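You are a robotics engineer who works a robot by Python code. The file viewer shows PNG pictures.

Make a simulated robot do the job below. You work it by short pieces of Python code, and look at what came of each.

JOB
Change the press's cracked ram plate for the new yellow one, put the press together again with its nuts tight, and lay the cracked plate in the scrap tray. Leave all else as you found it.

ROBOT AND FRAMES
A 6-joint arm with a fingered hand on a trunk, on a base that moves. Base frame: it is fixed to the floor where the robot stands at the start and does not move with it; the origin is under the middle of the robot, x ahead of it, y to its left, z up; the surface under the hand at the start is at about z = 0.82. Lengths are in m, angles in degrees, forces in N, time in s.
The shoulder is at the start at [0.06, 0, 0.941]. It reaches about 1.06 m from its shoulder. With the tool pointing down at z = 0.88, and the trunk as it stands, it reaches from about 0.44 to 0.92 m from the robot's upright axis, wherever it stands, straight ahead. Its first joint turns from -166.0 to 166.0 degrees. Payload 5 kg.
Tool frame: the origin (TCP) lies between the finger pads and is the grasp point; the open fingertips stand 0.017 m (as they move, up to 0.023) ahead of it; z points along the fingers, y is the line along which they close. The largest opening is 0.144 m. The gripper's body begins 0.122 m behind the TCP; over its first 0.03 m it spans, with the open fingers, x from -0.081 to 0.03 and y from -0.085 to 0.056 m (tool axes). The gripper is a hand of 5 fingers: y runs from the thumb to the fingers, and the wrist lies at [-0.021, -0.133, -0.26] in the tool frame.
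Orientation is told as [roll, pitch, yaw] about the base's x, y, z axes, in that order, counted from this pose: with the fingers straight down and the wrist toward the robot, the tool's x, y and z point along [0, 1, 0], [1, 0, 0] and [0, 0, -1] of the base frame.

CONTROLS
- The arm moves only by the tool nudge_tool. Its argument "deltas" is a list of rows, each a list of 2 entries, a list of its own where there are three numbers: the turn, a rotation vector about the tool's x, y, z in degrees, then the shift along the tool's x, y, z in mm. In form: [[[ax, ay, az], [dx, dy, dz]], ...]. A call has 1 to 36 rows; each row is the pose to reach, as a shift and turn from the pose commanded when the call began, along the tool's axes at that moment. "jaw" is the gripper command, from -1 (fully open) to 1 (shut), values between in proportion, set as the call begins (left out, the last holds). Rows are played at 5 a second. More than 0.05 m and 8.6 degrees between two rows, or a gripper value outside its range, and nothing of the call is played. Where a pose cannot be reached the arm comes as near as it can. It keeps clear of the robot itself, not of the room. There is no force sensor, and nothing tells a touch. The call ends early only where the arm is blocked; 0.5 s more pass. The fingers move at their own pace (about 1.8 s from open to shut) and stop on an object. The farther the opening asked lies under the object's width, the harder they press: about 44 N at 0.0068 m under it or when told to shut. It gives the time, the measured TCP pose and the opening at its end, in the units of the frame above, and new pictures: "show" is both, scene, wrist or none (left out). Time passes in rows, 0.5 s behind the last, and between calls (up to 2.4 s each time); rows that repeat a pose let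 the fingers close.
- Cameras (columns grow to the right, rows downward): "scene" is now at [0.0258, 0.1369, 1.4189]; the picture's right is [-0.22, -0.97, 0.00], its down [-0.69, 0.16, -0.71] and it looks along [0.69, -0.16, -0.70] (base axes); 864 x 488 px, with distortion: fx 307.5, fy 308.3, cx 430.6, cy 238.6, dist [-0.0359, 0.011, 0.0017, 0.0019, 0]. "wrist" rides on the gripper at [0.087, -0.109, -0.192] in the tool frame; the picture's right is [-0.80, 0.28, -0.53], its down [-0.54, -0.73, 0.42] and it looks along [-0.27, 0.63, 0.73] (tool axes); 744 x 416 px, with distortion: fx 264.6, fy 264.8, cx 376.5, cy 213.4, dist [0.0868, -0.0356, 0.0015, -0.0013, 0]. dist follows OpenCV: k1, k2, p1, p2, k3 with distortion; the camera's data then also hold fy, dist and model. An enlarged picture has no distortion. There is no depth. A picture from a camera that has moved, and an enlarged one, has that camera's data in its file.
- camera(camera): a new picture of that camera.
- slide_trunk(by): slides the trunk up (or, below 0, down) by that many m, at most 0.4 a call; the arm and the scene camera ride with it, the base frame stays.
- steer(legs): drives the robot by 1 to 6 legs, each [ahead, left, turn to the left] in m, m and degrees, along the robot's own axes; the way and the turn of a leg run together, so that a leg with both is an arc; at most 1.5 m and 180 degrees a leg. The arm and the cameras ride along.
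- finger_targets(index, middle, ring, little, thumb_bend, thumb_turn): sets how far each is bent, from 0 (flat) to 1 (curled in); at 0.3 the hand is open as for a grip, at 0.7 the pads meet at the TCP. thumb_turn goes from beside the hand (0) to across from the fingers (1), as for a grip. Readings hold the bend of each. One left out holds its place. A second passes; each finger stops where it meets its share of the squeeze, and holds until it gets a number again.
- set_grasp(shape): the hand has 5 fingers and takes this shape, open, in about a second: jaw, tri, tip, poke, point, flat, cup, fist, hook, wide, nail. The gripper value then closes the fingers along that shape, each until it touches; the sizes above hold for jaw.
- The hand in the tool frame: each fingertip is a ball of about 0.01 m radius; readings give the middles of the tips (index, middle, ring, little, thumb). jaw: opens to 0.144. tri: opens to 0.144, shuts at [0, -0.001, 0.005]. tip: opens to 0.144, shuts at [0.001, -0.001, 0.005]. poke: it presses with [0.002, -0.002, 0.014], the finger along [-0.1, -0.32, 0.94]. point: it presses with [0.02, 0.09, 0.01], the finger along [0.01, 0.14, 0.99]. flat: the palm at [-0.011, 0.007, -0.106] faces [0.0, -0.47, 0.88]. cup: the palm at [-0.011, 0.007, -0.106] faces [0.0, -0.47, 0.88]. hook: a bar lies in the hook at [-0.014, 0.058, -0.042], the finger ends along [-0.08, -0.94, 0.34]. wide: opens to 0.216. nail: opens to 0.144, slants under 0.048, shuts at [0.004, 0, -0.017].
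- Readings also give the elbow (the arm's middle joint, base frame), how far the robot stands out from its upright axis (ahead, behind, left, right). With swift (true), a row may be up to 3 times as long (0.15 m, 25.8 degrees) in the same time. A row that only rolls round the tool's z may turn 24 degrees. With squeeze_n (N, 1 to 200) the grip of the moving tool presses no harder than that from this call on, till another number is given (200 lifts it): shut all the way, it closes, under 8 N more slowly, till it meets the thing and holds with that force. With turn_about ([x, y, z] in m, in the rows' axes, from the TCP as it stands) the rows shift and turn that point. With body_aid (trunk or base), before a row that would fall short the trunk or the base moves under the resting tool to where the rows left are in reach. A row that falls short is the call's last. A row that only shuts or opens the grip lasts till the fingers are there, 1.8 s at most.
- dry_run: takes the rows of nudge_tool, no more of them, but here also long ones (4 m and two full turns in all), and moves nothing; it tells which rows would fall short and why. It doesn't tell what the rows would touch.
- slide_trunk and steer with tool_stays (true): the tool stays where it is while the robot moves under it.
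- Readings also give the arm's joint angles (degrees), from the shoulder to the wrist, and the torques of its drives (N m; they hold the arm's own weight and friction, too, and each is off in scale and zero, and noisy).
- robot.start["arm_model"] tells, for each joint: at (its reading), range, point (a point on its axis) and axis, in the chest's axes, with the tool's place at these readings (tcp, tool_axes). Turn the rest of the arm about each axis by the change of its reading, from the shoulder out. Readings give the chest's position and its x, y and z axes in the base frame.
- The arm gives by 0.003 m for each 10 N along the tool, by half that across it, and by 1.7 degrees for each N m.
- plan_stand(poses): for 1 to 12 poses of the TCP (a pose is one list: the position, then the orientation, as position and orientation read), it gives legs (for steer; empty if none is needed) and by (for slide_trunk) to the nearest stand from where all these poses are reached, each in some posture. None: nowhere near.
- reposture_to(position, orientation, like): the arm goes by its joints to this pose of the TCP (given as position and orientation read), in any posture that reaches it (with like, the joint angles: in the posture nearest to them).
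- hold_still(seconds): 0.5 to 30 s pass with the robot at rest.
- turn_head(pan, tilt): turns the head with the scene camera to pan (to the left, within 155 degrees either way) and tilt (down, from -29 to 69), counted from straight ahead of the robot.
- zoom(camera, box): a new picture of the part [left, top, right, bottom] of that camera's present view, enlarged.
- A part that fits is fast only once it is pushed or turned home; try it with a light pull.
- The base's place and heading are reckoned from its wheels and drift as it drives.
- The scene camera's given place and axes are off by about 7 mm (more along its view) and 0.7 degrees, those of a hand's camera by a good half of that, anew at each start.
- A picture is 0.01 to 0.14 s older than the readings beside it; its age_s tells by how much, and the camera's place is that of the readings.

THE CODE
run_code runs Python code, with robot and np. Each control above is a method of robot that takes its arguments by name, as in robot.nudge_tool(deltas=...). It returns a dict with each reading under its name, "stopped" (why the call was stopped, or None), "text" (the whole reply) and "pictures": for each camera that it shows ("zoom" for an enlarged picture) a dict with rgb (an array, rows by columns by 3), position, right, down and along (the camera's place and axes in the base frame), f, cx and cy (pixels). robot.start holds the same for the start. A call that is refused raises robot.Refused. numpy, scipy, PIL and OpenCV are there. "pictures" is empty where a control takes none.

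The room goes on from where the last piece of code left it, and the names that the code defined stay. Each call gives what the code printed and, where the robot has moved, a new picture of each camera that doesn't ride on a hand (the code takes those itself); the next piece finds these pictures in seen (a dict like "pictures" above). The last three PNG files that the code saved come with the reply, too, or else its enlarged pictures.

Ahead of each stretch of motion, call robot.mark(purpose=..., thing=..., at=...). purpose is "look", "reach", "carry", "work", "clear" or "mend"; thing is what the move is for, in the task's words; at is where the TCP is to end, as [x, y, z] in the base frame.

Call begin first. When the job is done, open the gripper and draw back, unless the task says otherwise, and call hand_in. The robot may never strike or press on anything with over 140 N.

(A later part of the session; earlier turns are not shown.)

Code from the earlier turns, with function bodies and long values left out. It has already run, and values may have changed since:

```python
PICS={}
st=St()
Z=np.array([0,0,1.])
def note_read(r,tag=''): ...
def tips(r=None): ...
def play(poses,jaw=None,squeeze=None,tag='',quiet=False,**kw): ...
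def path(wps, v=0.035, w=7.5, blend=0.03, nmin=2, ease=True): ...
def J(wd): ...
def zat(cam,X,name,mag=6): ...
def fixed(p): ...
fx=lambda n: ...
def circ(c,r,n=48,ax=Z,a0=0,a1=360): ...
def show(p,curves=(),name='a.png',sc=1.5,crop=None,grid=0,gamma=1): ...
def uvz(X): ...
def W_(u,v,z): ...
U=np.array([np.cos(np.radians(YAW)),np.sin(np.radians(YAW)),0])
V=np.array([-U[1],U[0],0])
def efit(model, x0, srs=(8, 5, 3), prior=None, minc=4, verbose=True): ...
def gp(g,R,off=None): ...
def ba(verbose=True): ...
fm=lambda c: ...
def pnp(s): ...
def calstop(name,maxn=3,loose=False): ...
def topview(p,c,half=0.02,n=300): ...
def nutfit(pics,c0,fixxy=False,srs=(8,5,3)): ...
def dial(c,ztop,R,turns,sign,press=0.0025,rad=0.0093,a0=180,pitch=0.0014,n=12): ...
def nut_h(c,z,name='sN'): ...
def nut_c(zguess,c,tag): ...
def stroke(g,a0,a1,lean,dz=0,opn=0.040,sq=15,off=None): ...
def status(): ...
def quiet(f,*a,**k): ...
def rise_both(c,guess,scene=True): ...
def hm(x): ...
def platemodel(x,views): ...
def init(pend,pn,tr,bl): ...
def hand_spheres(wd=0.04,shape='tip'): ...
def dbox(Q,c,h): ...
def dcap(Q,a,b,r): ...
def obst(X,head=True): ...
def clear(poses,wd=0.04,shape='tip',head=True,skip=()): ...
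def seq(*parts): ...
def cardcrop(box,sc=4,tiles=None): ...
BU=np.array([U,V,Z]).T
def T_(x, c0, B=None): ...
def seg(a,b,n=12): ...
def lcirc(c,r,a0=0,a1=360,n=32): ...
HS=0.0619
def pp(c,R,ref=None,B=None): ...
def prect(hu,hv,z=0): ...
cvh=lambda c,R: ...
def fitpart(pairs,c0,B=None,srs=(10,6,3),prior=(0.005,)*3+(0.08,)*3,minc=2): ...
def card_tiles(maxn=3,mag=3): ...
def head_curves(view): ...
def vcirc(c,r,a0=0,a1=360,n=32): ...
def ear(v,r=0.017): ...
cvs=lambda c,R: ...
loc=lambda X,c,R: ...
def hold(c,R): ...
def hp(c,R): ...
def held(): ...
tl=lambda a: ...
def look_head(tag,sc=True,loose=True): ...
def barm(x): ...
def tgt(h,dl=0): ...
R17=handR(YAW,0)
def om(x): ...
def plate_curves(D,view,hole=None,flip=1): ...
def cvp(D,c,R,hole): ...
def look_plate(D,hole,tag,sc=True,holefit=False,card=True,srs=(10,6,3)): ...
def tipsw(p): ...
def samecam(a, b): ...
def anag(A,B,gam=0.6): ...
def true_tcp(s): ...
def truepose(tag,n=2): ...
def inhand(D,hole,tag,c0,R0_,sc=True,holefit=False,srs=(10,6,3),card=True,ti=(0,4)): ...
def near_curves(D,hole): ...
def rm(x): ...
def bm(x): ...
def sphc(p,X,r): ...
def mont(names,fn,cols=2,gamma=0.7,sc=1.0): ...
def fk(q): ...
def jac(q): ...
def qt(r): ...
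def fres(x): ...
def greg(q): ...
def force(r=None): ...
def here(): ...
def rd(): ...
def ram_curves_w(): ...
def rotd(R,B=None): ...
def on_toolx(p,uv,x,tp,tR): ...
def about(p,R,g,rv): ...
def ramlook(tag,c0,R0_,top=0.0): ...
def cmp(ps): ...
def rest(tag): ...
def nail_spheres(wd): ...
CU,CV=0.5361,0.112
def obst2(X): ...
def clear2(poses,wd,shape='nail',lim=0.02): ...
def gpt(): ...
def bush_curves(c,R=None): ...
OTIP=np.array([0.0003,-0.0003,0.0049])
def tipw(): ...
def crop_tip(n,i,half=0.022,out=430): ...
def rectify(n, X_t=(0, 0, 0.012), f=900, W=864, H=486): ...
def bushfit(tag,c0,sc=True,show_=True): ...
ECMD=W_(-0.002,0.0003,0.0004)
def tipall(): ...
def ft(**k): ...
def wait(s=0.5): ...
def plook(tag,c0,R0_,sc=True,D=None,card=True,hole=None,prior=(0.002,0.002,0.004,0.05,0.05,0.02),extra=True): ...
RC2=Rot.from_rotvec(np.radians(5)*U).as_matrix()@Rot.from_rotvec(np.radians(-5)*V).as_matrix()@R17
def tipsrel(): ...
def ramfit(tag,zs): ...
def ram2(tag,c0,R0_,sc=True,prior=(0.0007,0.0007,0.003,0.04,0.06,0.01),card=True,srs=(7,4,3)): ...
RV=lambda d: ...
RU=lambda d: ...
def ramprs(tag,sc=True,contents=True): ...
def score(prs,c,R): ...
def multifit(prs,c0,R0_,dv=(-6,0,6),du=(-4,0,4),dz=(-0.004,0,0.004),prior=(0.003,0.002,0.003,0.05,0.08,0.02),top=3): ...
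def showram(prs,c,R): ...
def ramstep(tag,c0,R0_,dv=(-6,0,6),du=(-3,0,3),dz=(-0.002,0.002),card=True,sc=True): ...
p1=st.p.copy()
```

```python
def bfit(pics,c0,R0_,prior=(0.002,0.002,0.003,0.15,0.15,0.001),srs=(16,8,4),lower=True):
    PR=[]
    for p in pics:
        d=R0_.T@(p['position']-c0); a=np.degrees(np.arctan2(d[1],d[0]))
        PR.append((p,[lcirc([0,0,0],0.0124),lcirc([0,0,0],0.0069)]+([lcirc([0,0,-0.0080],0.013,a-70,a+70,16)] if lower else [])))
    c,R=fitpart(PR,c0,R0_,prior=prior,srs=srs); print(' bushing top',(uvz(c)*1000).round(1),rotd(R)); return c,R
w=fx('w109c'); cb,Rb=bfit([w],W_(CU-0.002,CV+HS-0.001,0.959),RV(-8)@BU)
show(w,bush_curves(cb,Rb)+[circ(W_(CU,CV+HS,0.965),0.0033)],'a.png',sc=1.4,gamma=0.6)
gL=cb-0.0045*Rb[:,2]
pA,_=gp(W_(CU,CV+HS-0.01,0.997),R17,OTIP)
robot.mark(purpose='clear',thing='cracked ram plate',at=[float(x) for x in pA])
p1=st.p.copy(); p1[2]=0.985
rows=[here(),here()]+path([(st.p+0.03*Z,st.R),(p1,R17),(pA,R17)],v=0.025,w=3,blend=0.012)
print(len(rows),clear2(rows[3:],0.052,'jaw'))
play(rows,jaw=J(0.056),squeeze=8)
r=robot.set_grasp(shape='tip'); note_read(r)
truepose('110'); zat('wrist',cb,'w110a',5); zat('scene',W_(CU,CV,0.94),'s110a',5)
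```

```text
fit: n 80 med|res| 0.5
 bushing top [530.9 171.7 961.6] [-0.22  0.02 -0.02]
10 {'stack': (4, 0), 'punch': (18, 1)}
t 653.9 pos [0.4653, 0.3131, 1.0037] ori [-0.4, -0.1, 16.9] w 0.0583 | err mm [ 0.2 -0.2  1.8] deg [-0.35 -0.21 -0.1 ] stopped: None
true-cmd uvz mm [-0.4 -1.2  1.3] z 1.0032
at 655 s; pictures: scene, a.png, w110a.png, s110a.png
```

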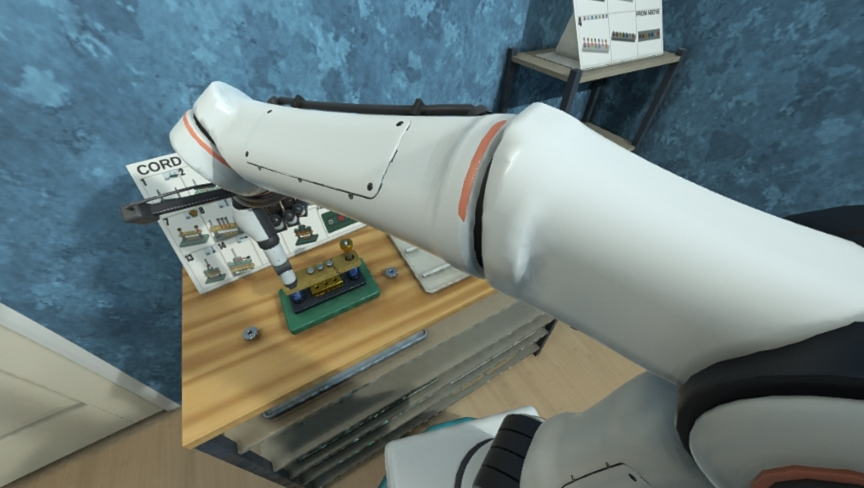

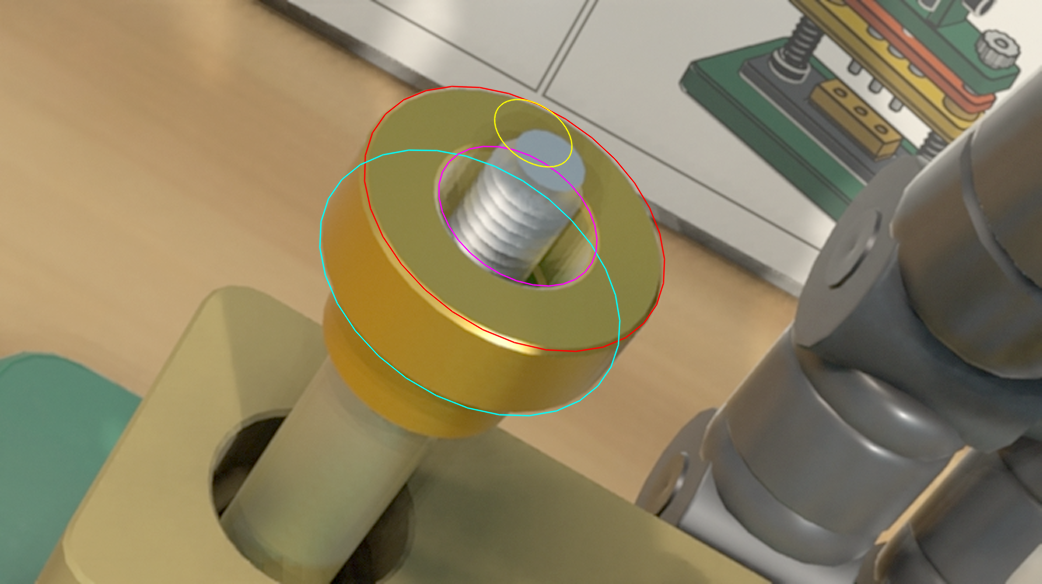

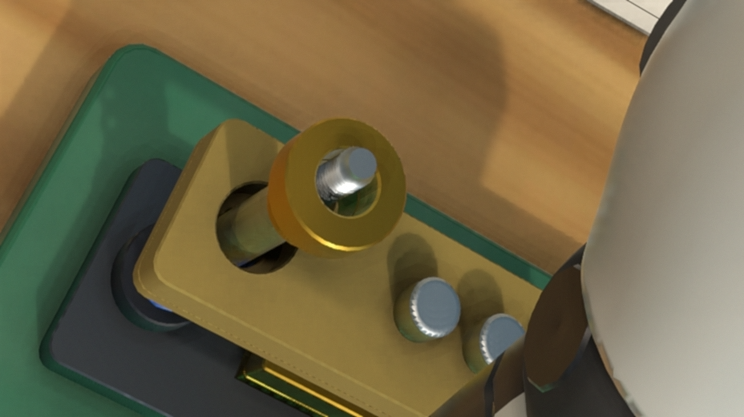

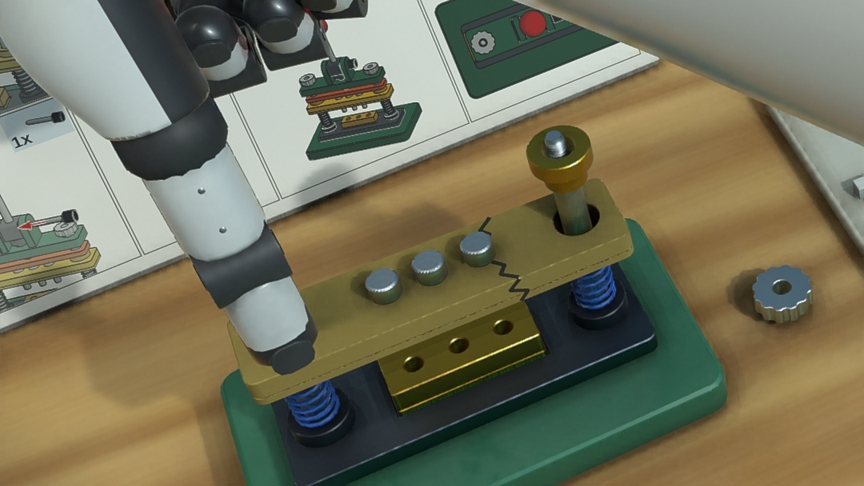

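```python
w1=fx('w109c'); w2=fx('w110a')
cb,Rb=bfit([w2],W_(CU-0.002,CV+HS-0.002,0.9597),BU,prior=(0.003,0.003,0.0003,0.03,0.03,0.001))
cb2,_=bfit([w1,w2],cb,BU,prior=(0.003,0.003,0.003,0.03,0.03,0.001))
show(w2,bush_curves(cb,Rb)+[circ(W_(CU,CV+HS,0.965),0.0033)],'a.png',sc=1.4,gamma=0.6)
s=fixed(zat('scene',W_(CU,CV-HS,0.95),'s110b',12))
cr,Rr=bfit([s],W_(CU-0.002,CV-HS-0.001,0.9597),BU,prior=(0.003,0.003,0.0003,0.03,0.03,0.001))
show(s,bush_curves(cr,Rr)+[circ(W_(CU,CV-HS,0.965),0.0033)],'b.png',sc=1.2,gamma=0.6)
```

```text
fit: n 84 med|res| 0.82
 bushing top [531.3 172.1 962.1] [-1.47  0.46  0.  ]
fit: n 156 med|res| 0.78
 bushing top [531.9 171.6 960.6] [-0.38 -0.54  0.  ]
fit: n 78 med|res| 0.4
 bushing top [529.3  48.9 964.2] [-0.38  0.03 -0.  ]
at 655 s; pictures: a.png, s110b.png, b.png
```

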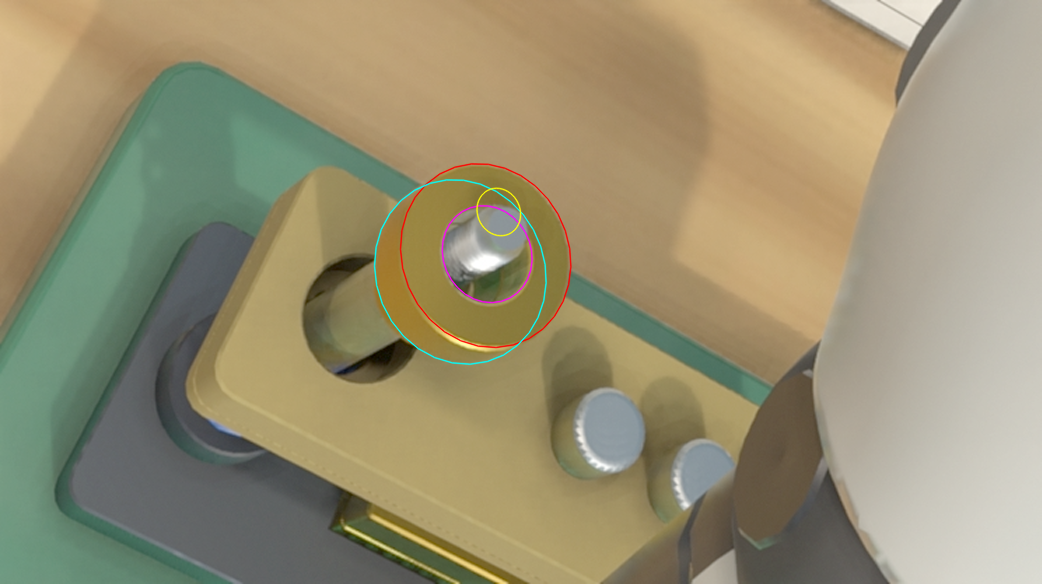

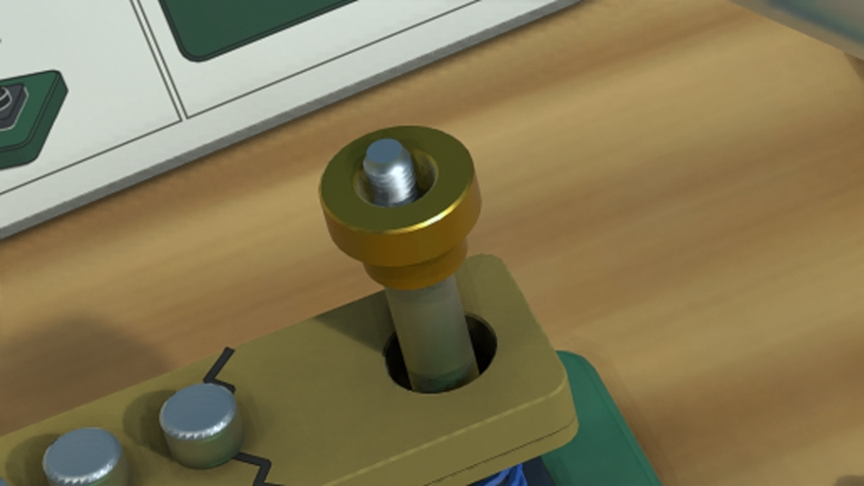

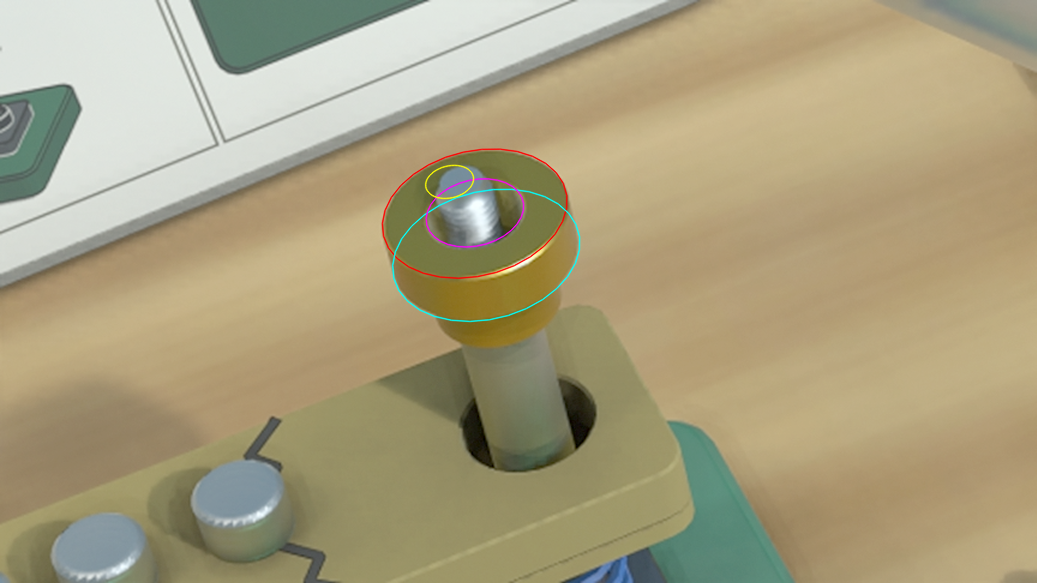

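```python
gL=W_(0.5319-0.0005,0.1716,0.9557)
pg,_=gp(gL-np.array(ECMD[0]*U+ECMD[1]*V),R17,OTIP)
robot.mark(purpose='reach',thing='left bushing',at=[float(x) for x in pg])
rows=path([(pg+0.02*Z,R17),(pg,R17)],v=0.008,blend=0.006); print(len(rows))
play(rows,jaw=J(0.040),squeeze=8); truepose('111'); print(tipw(),force())
w=fixed(zat('wrist',cb2,'w111a',5)); cb3,Rb=bfit([w],cb2,BU,prior=(0.003,0.003,0.0003,0.03,0.03,0.001),lower=False)
show(w,bush_curves(cb2)+[st.tp+st.tR@t for t in tips()[[0,4]][:,None,:].transpose(0,2,1)[:0]],'a.png',sc=1.4,gamma=0.6)
```

```text
8
t 656.9 pos [0.4574, 0.3204, 0.9609] ori [-0.3, -0.1, 17.1] w 0.0413 | err mm [-2.8  0.3  0.3] deg [-0.26 -0.18  0.1 ] stopped: None
true-cmd uvz mm [-2.4 -0.2  0.5] z 0.9611
[[558.1, 172.4, 955.8], [501.4, 171.5, 956.6]] F uvz [ 0.7  0.4 -1.1] M [ 0.03 -0.04  0.02]
fit: n 67 med|res| 0.53
 bushing top [532.  171.5 960.7] [-0.08 -0.68  0.  ]
at 657 s; pictures: scene, w111a.png, a.png
```

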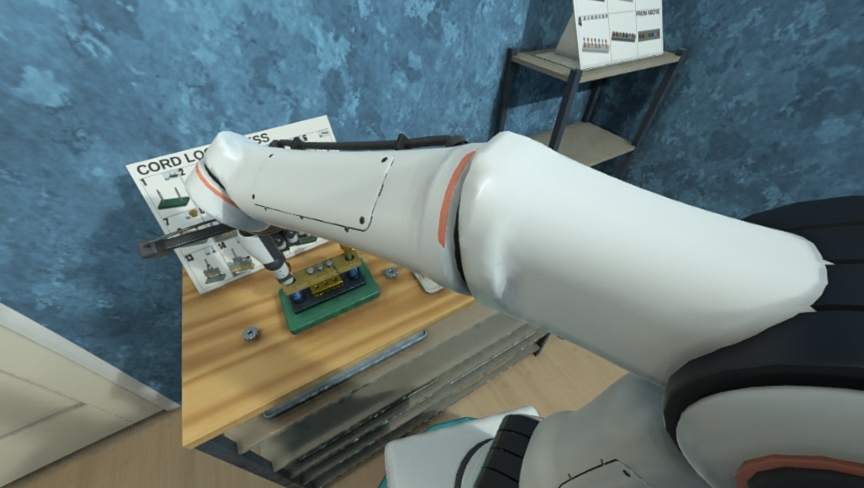

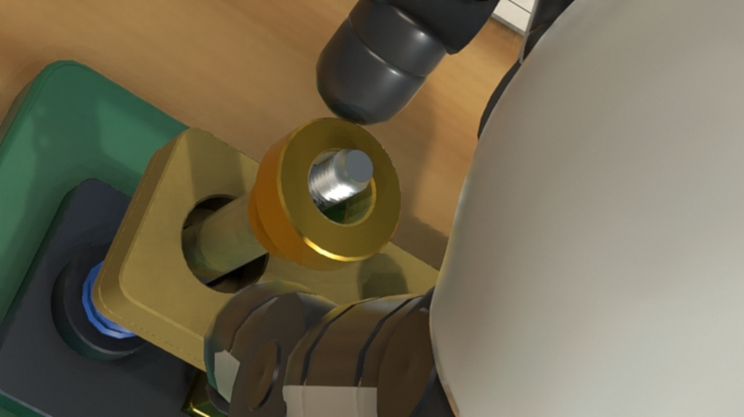

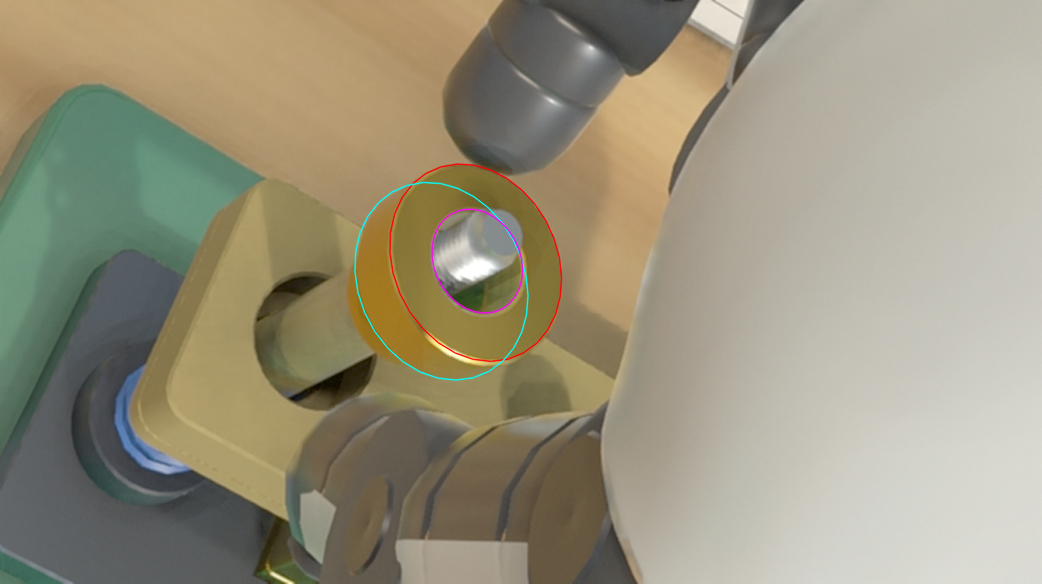

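```python
p1=st.p+0.001*U-0.0004*Z
play([(p1,R17)]*4,jaw=J(0.018),squeeze=8,quiet=True); rd()
play([(st.p+0.002*k*Z,R17) for k in (1,2,3)],quiet=True); rd()
truepose('112'); print(tipw())
w=fixed(zat('wrist',cb2+0.005*Z,'w112a',5)); cb3,Rb=bfit([w],cb2+0.006*Z,BU,prior=(0.002,0.002,0.002,0.1,0.1,0.001))
show(w,bush_curves(cb3,Rb),'a.png',sc=1.4,gamma=0.6)
```

```text
t 658 err [-1.7  0.9 -0.3] w 0.0193 tips [[0.8, 17.7, 5.2], [0.4, -18.9, 3.8]] F uvz [0.  0.  0.1] M [-0.01  0.05  0.04]
t 659 err [-0.7 -0.  -0.6] w 0.0152 tips [[1.4, 18.7, 5.9], [0.2, -20.6, 5.8]] F uvz [ 0.2  0.1 -0.6] M [ 0.02 -0.16 -0.01]
true-cmd uvz mm [-1.1 -1.   0.1] z 0.9663
[[552.3, 172.0, 960.4], [513.0, 170.7, 960.5]]
fit: n 45 med|res| 1.25
 bushing top [530.2 171.1 968.6] [-1.46  1.71 -0.  ]
at 659 s; pictures: scene, w112a.png, a.png
```

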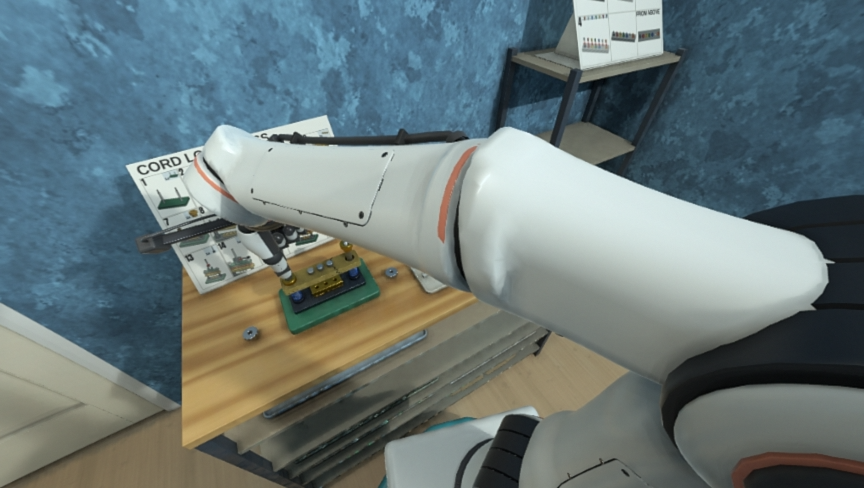

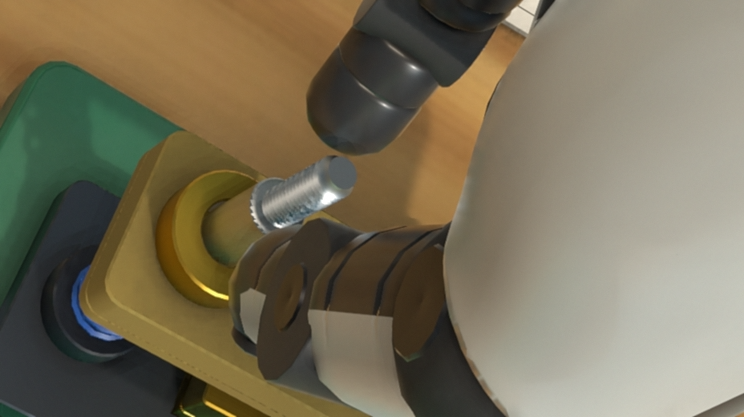

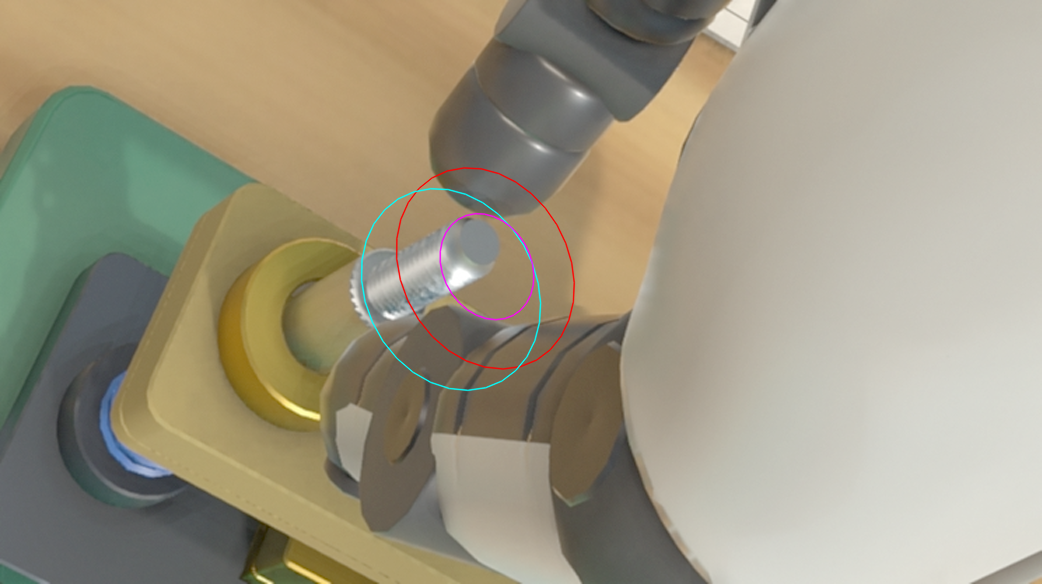

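```python
pA,_=gp(W_(0.532,0.0485,0.985),R17,OTIP)
robot.mark(purpose='reach',thing='right bushing',at=[float(x) for x in pA-0.03*Z])
p1=st.p.copy(); p1[2]=0.995
rows=path([(p1,R17),(pA+0.005*Z,R17),(pA,R17)],v=0.025,blend=0.012); print(len(rows))
play(rows,jaw=J(0.040),squeeze=8); truepose('113'); print(tipw())
w=fixed(zat('wrist',W_(0.532,0.0485,0.96),'w113a',5)); s=fx('s110b')
cr,Rr=bfit([w],W_(0.532,0.0485,0.9606),BU,prior=(0.003,0.003,0.0001,0.03,0.03,0.001))
cr2,Rr2=bfit([w,s],cr,BU,prior=(0.003,0.003,0.003,0.03,0.03,0.001))
show(w,bush_curves(cr2,Rr2)+[circ(W_(CU,CV-HS,0.965),0.0033)],'a.png',sc=1.4,gamma=0.6)
```

```text
9
t 661.4 pos [0.4929, 0.2026, 0.9907] ori [-0.2, -0.1, 17.0] w 0.0353 | err mm [-2.   0.9  0.8] deg [-0.16 -0.15 -0.  ] stopped: None
true-cmd uvz mm [-1.2  0.5  0.7] z 0.9906
[[559.8, 48.7, 983.7], [499.9, 48.9, 985.1]]
fit: n 84 med|res| 0.46
 bushing top [533.4  47.9 960.6] [-0.96 -0.35  0.  ]
fit: n 155 med|res| 0.78
 bushing top [533.7  48.  960. ] [-0.15 -0.72  0.  ]
at 661 s; pictures: scene, w113a.png, a.png
```

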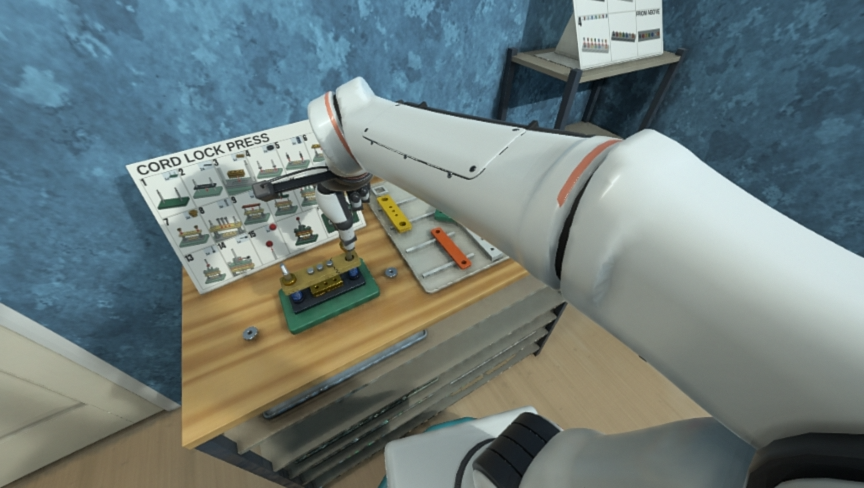

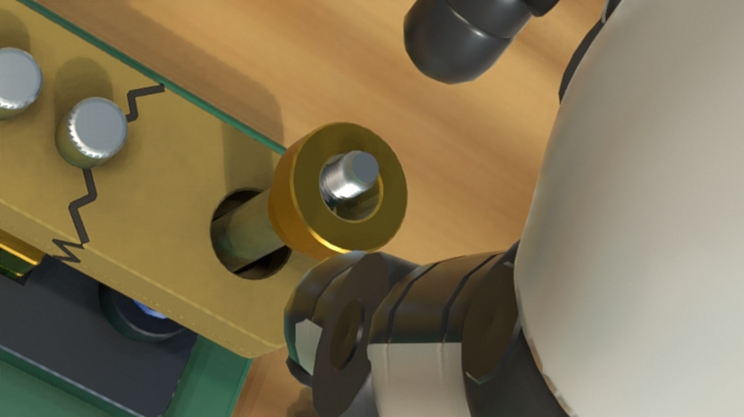

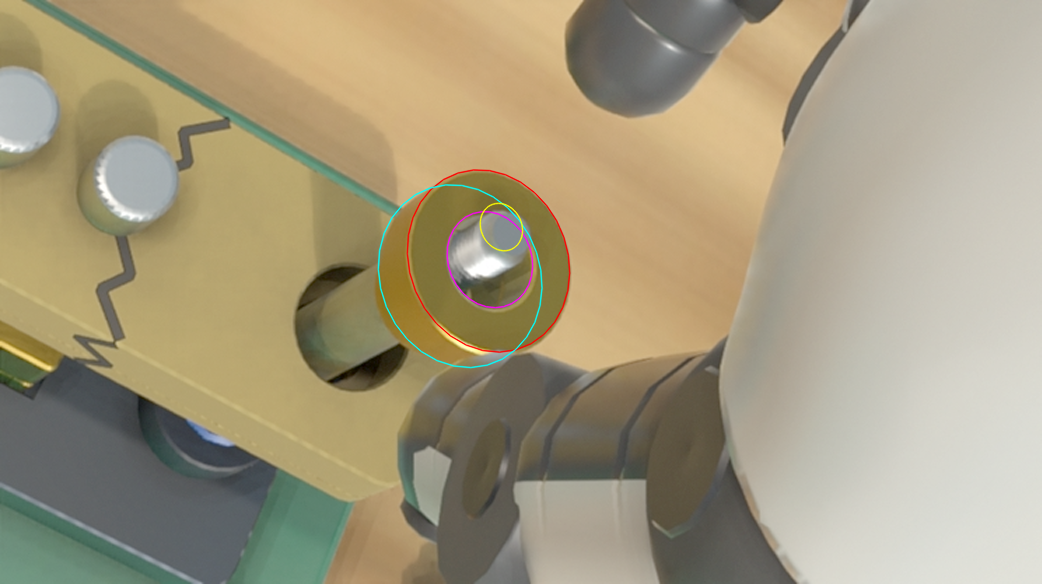

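```python
pg=st.p+W_(0.0025,-0.0006,-0.030)
play(path([(pg,R17)],v=0.010),quiet=True); truepose('114'); print(tipw(),status())
play([here()]*2,jaw=J(0.032),squeeze=8,quiet=True); truepose('115'); print(tipw(),status())
w=fixed(zat('wrist',cr2,'w115a',6)); s=fixed(zat('scene',cr2,'s115a',10))
Tt=st.tp+tips()@st.tR.T
show(w,bush_curves(cr2,Rr2)+[Tt[[0]],Tt[[4]]],'a.png',sc=1.4,gamma=0.6)
```

```text
true-cmd uvz mm [-0.7 -1.   0.3] z 0.9602
[[562.8, 46.5, 953.2], [502.9, 46.8, 954.7]] t 663 err [ 0.2 -1.1  0. ] w 0.0353 tips [[0.0, 28.7, 6.9], [0.3, -31.2, 5.5]]
true-cmd uvz mm [-0.6 -1.1  0.9] z 0.9608
[[559.5, 46.3, 956.0], [508.6, 47.5, 956.5]] t 664 err [ 0.4 -1.1  0.5] w 0.0340 tips [[-0.2, 25.3, 4.9], [1.0, -25.6, 4.3]]
at 664 s; pictures: scene, w115a.png, s115a.png, a.png
```

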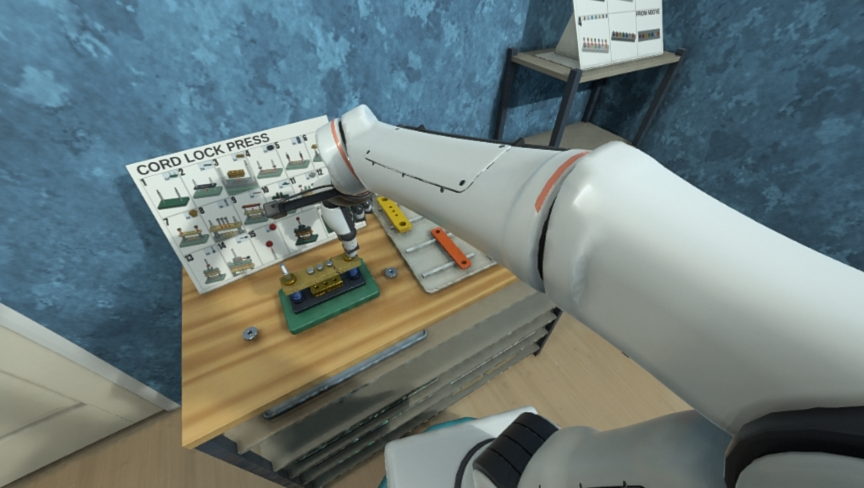

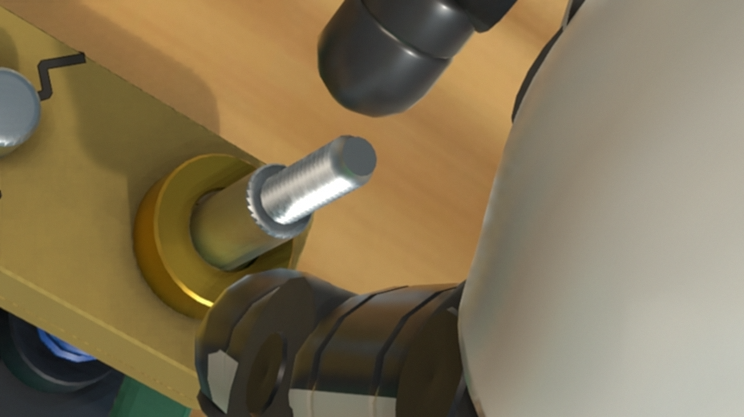

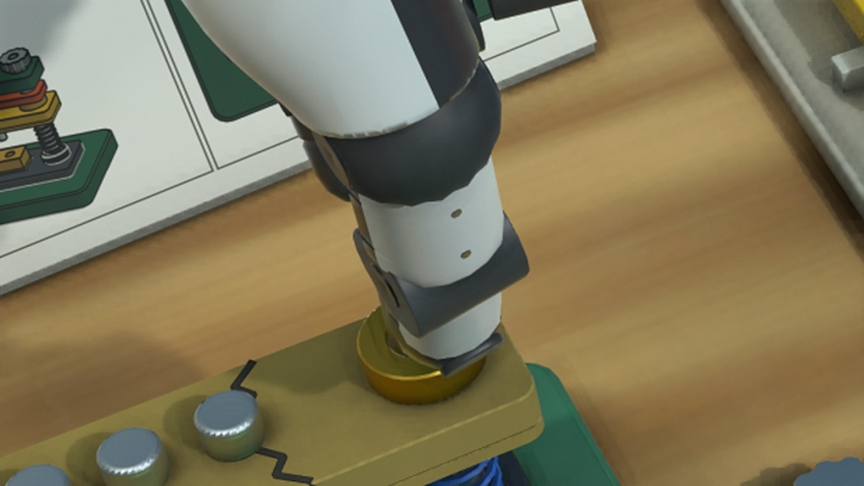

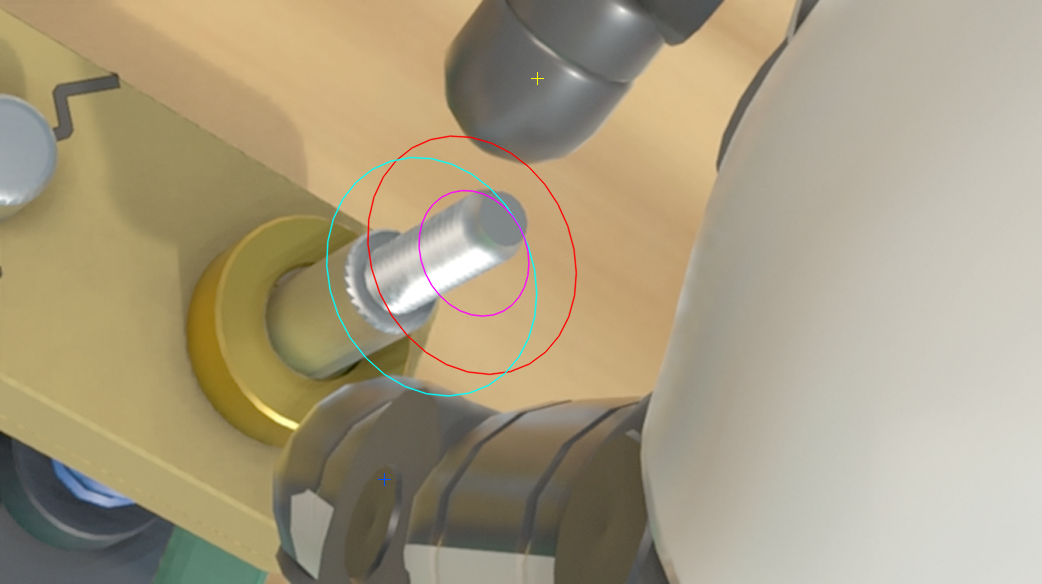

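```python
def studfit(p,c0):
    def model(x): return [(p,circ(c0+x[0]*U+x[1]*V,0.0029))]
    x=efit(model,np.zeros(2),srs=(22,12,5,3),minc=2,verbose=False); return c0+x[0]*U+x[1]*V
for n,sg in (('w115a',-1),('w113a',-1),('w112a',1),('w110a',1),('w109c',1)):
    c_=studfit(fx(n),W_(CU-0.001,CV+sg*HS-0.001,0.965)); print(n,(uvz(c_)*1000).round(1))
s=fixed(zat('scene',W_(0.52,-0.15,0.83),'s116a',6))
cv=[np.array([W_(u,v,0.8312) for v in (-0.097,-0.241)]) for u in (0.5627,0.4738)]
cv+=[np.array([W_(u,v,0.823) for u,v in ((0.43,-0.085),(0.6,-0.085))]),np.array([W_(u,v,0.845) for u,v in ((0.438,-0.102),(0.598,-0.102),(0.598,-0.142),(0.438,-0.142),(0.438,-0.102))])]
show(s,cv,'a.png',sc=1.6,gamma=0.8,grid=50)
```

```text
w115a [536.   48.4 965. ]
w113a [534.5  50.5 965. ]
w112a [534.6 171.7 965. ]
w110a [534.7 171.8 965. ]
w109c [534.4 171.8 965. ]
at 664 s; pictures: s116a.png, a.png
```

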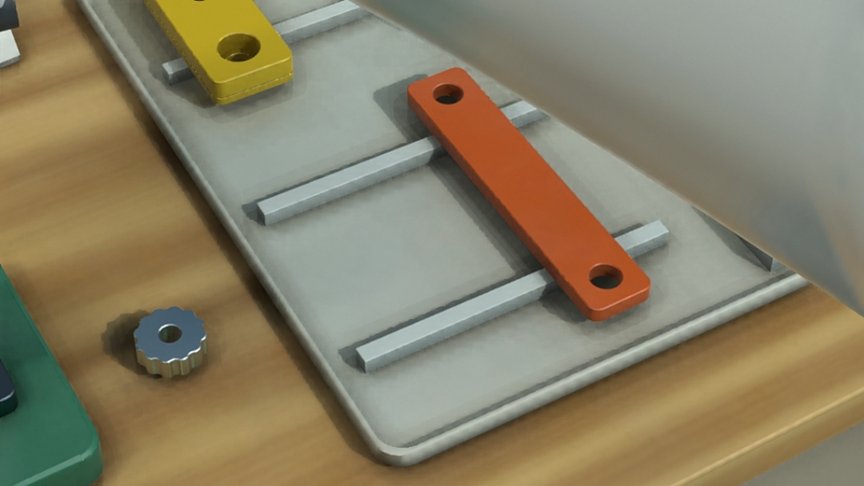

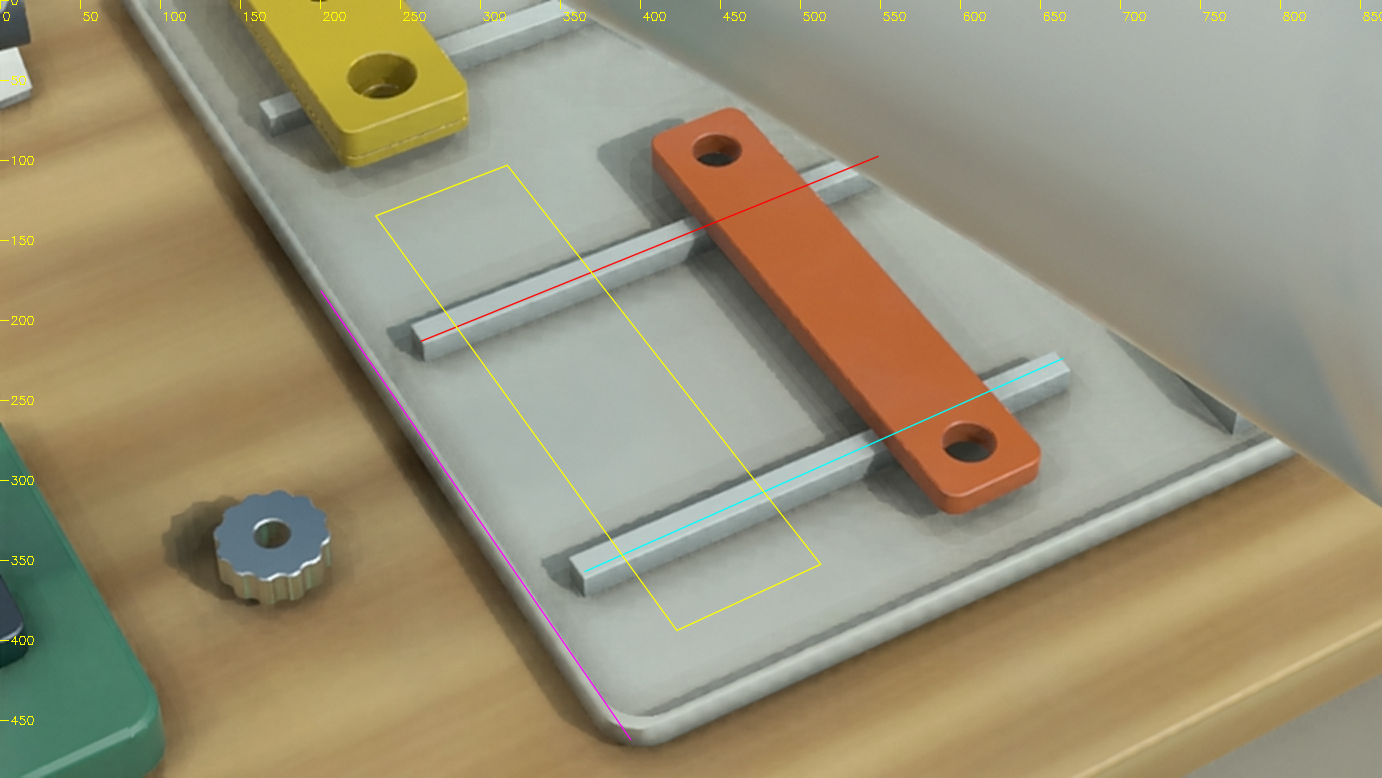

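```python
CU,CV=0.5355,0.1104; RP0=W_(0.5362,CV,0.9152)
RC2=RU(6)@RV(-5)@R17
pC=W_(0.5375,0.1160,0.8885)
robot.mark(purpose='reach',thing='cracked ram plate',at=[float(x) for x in pC])
p1=st.p.copy(); p1[2]=0.992; pA=pC.copy(); pA[2]=0.992
play(path([(p1,R17),(pA,RC2)],v=0.025,w=3,blend=0.012),jaw=J(0.05),quiet=True)
r=robot.set_grasp(shape='jaw'); note_read(r)
rows=path([(pC,RC2)],v=0.018); print(len(rows))
play(rows,jaw=J(0.052),squeeze=40); rd()
c,R=ramstep('117',RP0,BU,dv=(0,),du=(0,),dz=(0,))
```

```text
8
t 669.0 pos [0.4781, 0.2664, 0.8885] ori [6.0, -4.7, 16.6] w 0.051 | err mm [-2.  -1.7  0. ] deg [-0.1   0.25  0.12] stopped: None
t 669 err [-2.  -1.7  0. ] w 0.0510 tips [[8.4, 36.1, 6.5], [0.1, -38.7, 4.8]] F uvz [-1.1 -0.7  0.1] M [0.1  0.19 0.05]
true-cmd uvz mm [-1.5 -0.4 -0.1] z 0.8884
  155 [535.  110.1 914.4] [0.32 1.85 0.53]
 tips on plate [[38.5, 13.6, -27.3], [37.6, -9.1, -29.7], [38.5, -34.6, -25.3], [-36.0, 6.5, -35.2]]
at 669 s; pictures: scene, s117a.png, a.png, b.png
```

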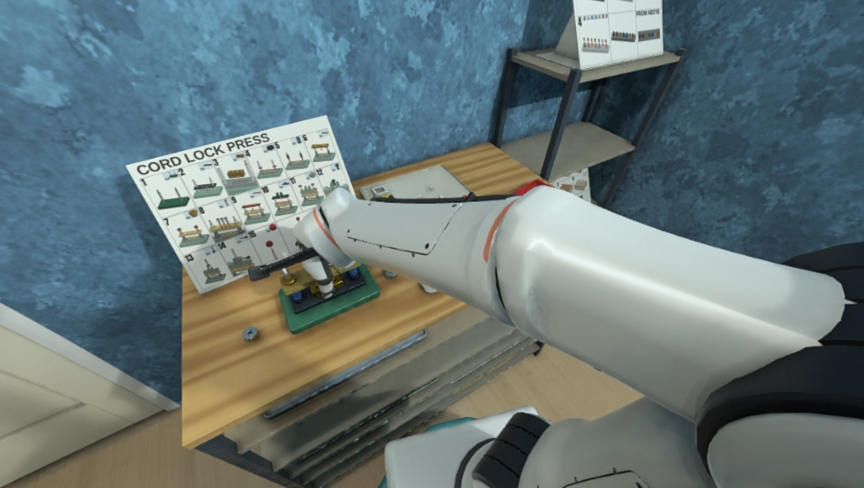

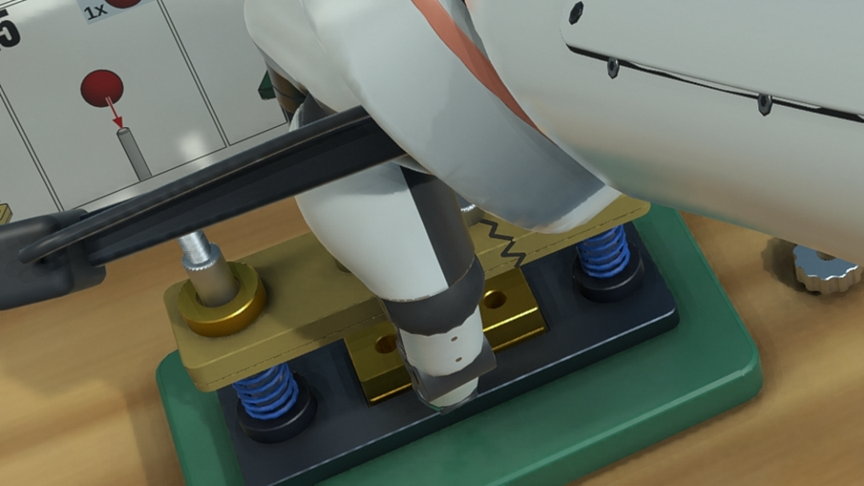

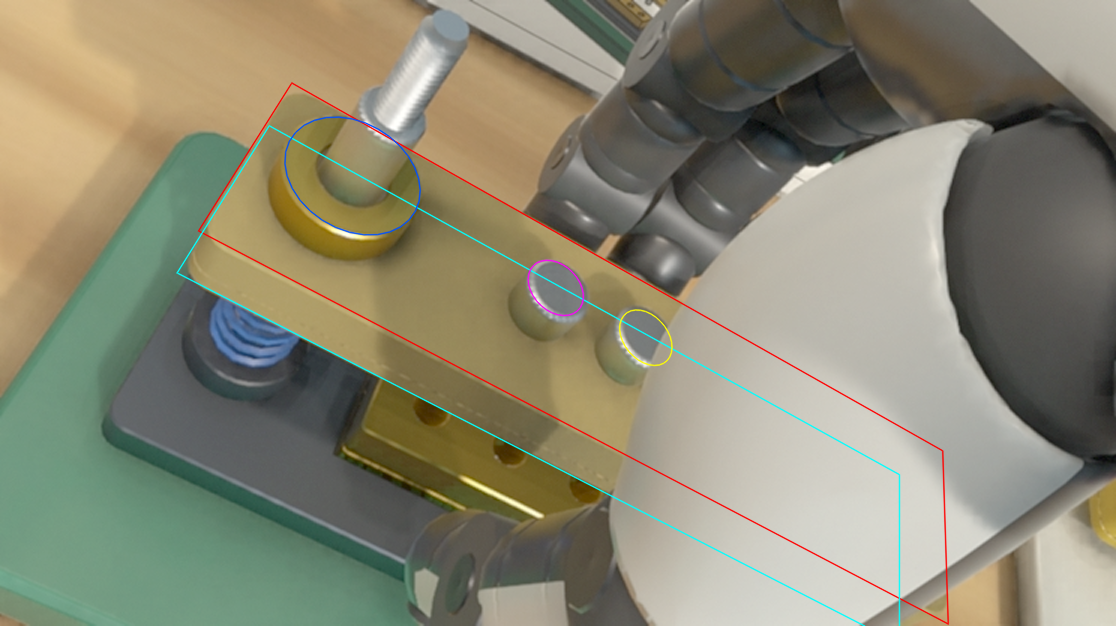

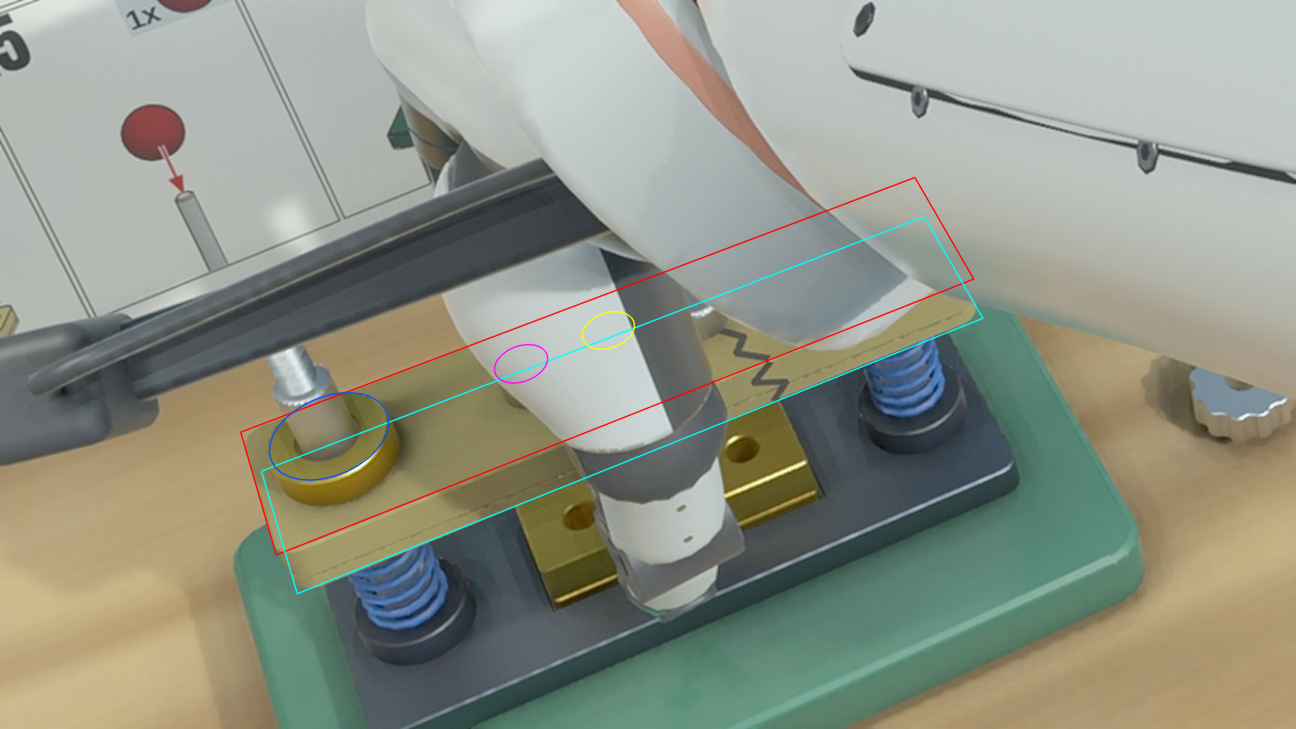

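```python
ft(index=0.65,middle=0.66,ring=0.648,thumb_bend=0.665); print((tips()*1000).round(1).tolist())
robot.mark(purpose='carry',thing='cracked ram plate',at=[float(x) for x in st.p+0.1*Z])
play(path([(st.p+0.026*Z-0.0007*U,st.R)],v=0.0035,ease=False),quiet=True); rd(); print(st.r['bend'],(tips()*1000).round(1).tolist())
c,R=ramstep('118',RP0+0.022*Z,BU,dv=(-6,0,6),du=(-3,3),dz=(-0.002,0.002))
```

```text
670.3 [0.66, 0.66, 0.64, 0.56, 0.66, 1.0] [[8.5, 17.6, 5.1], [-15.7, 17.5, 4.9], [0.8, -17.8, 4.0]] F uvz [-1.9  1.  -2. ] M [-0.05  0.12 -0.08]
[[8.5, 17.6, 5.1], [-15.7, 17.5, 4.9], [-39.5, 22.5, -0.3], [-61.3, 40.1, -16.8], [0.8, -17.8, 4.0]]
t 672 err [-0.4 -1.5  1.5] w 0.0272 tips [[8.4, 21.4, 6.1], [0.4, -20.3, 5.0]] F uvz [-1.1  1.6 -3.5] M [0.04 0.2  0.11]
[0.64, 0.66, 0.63, 0.55, 0.66, 1.0] [[8.4, 21.4, 6.1], [-15.7, 18.3, 6.3], [-39.0, 23.1, -0.4], [-61.3, 40.1, -16.8], [0.4, -20.3, 5.0]]
true-cmd uvz mm [-2.  -0.7  0.2] z 0.9147
  165 [534.  108.9 936.7] [ 0.3   1.   -0.12]
  165 [534.1 108.9 936.6] [ 0.39  1.07 -0.02]
  165 [534.1 108.9 936.6] [ 0.36  1.11 -0.03]
 tips on plate [[23.0, 15.2, -25.0], [20.1, -8.8, -27.9], [24.2, -32.6, -23.1], [-18.5, 7.4, -29.0]]
at 673 s; pictures: scene, s118a.png, a.png, b.png
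```

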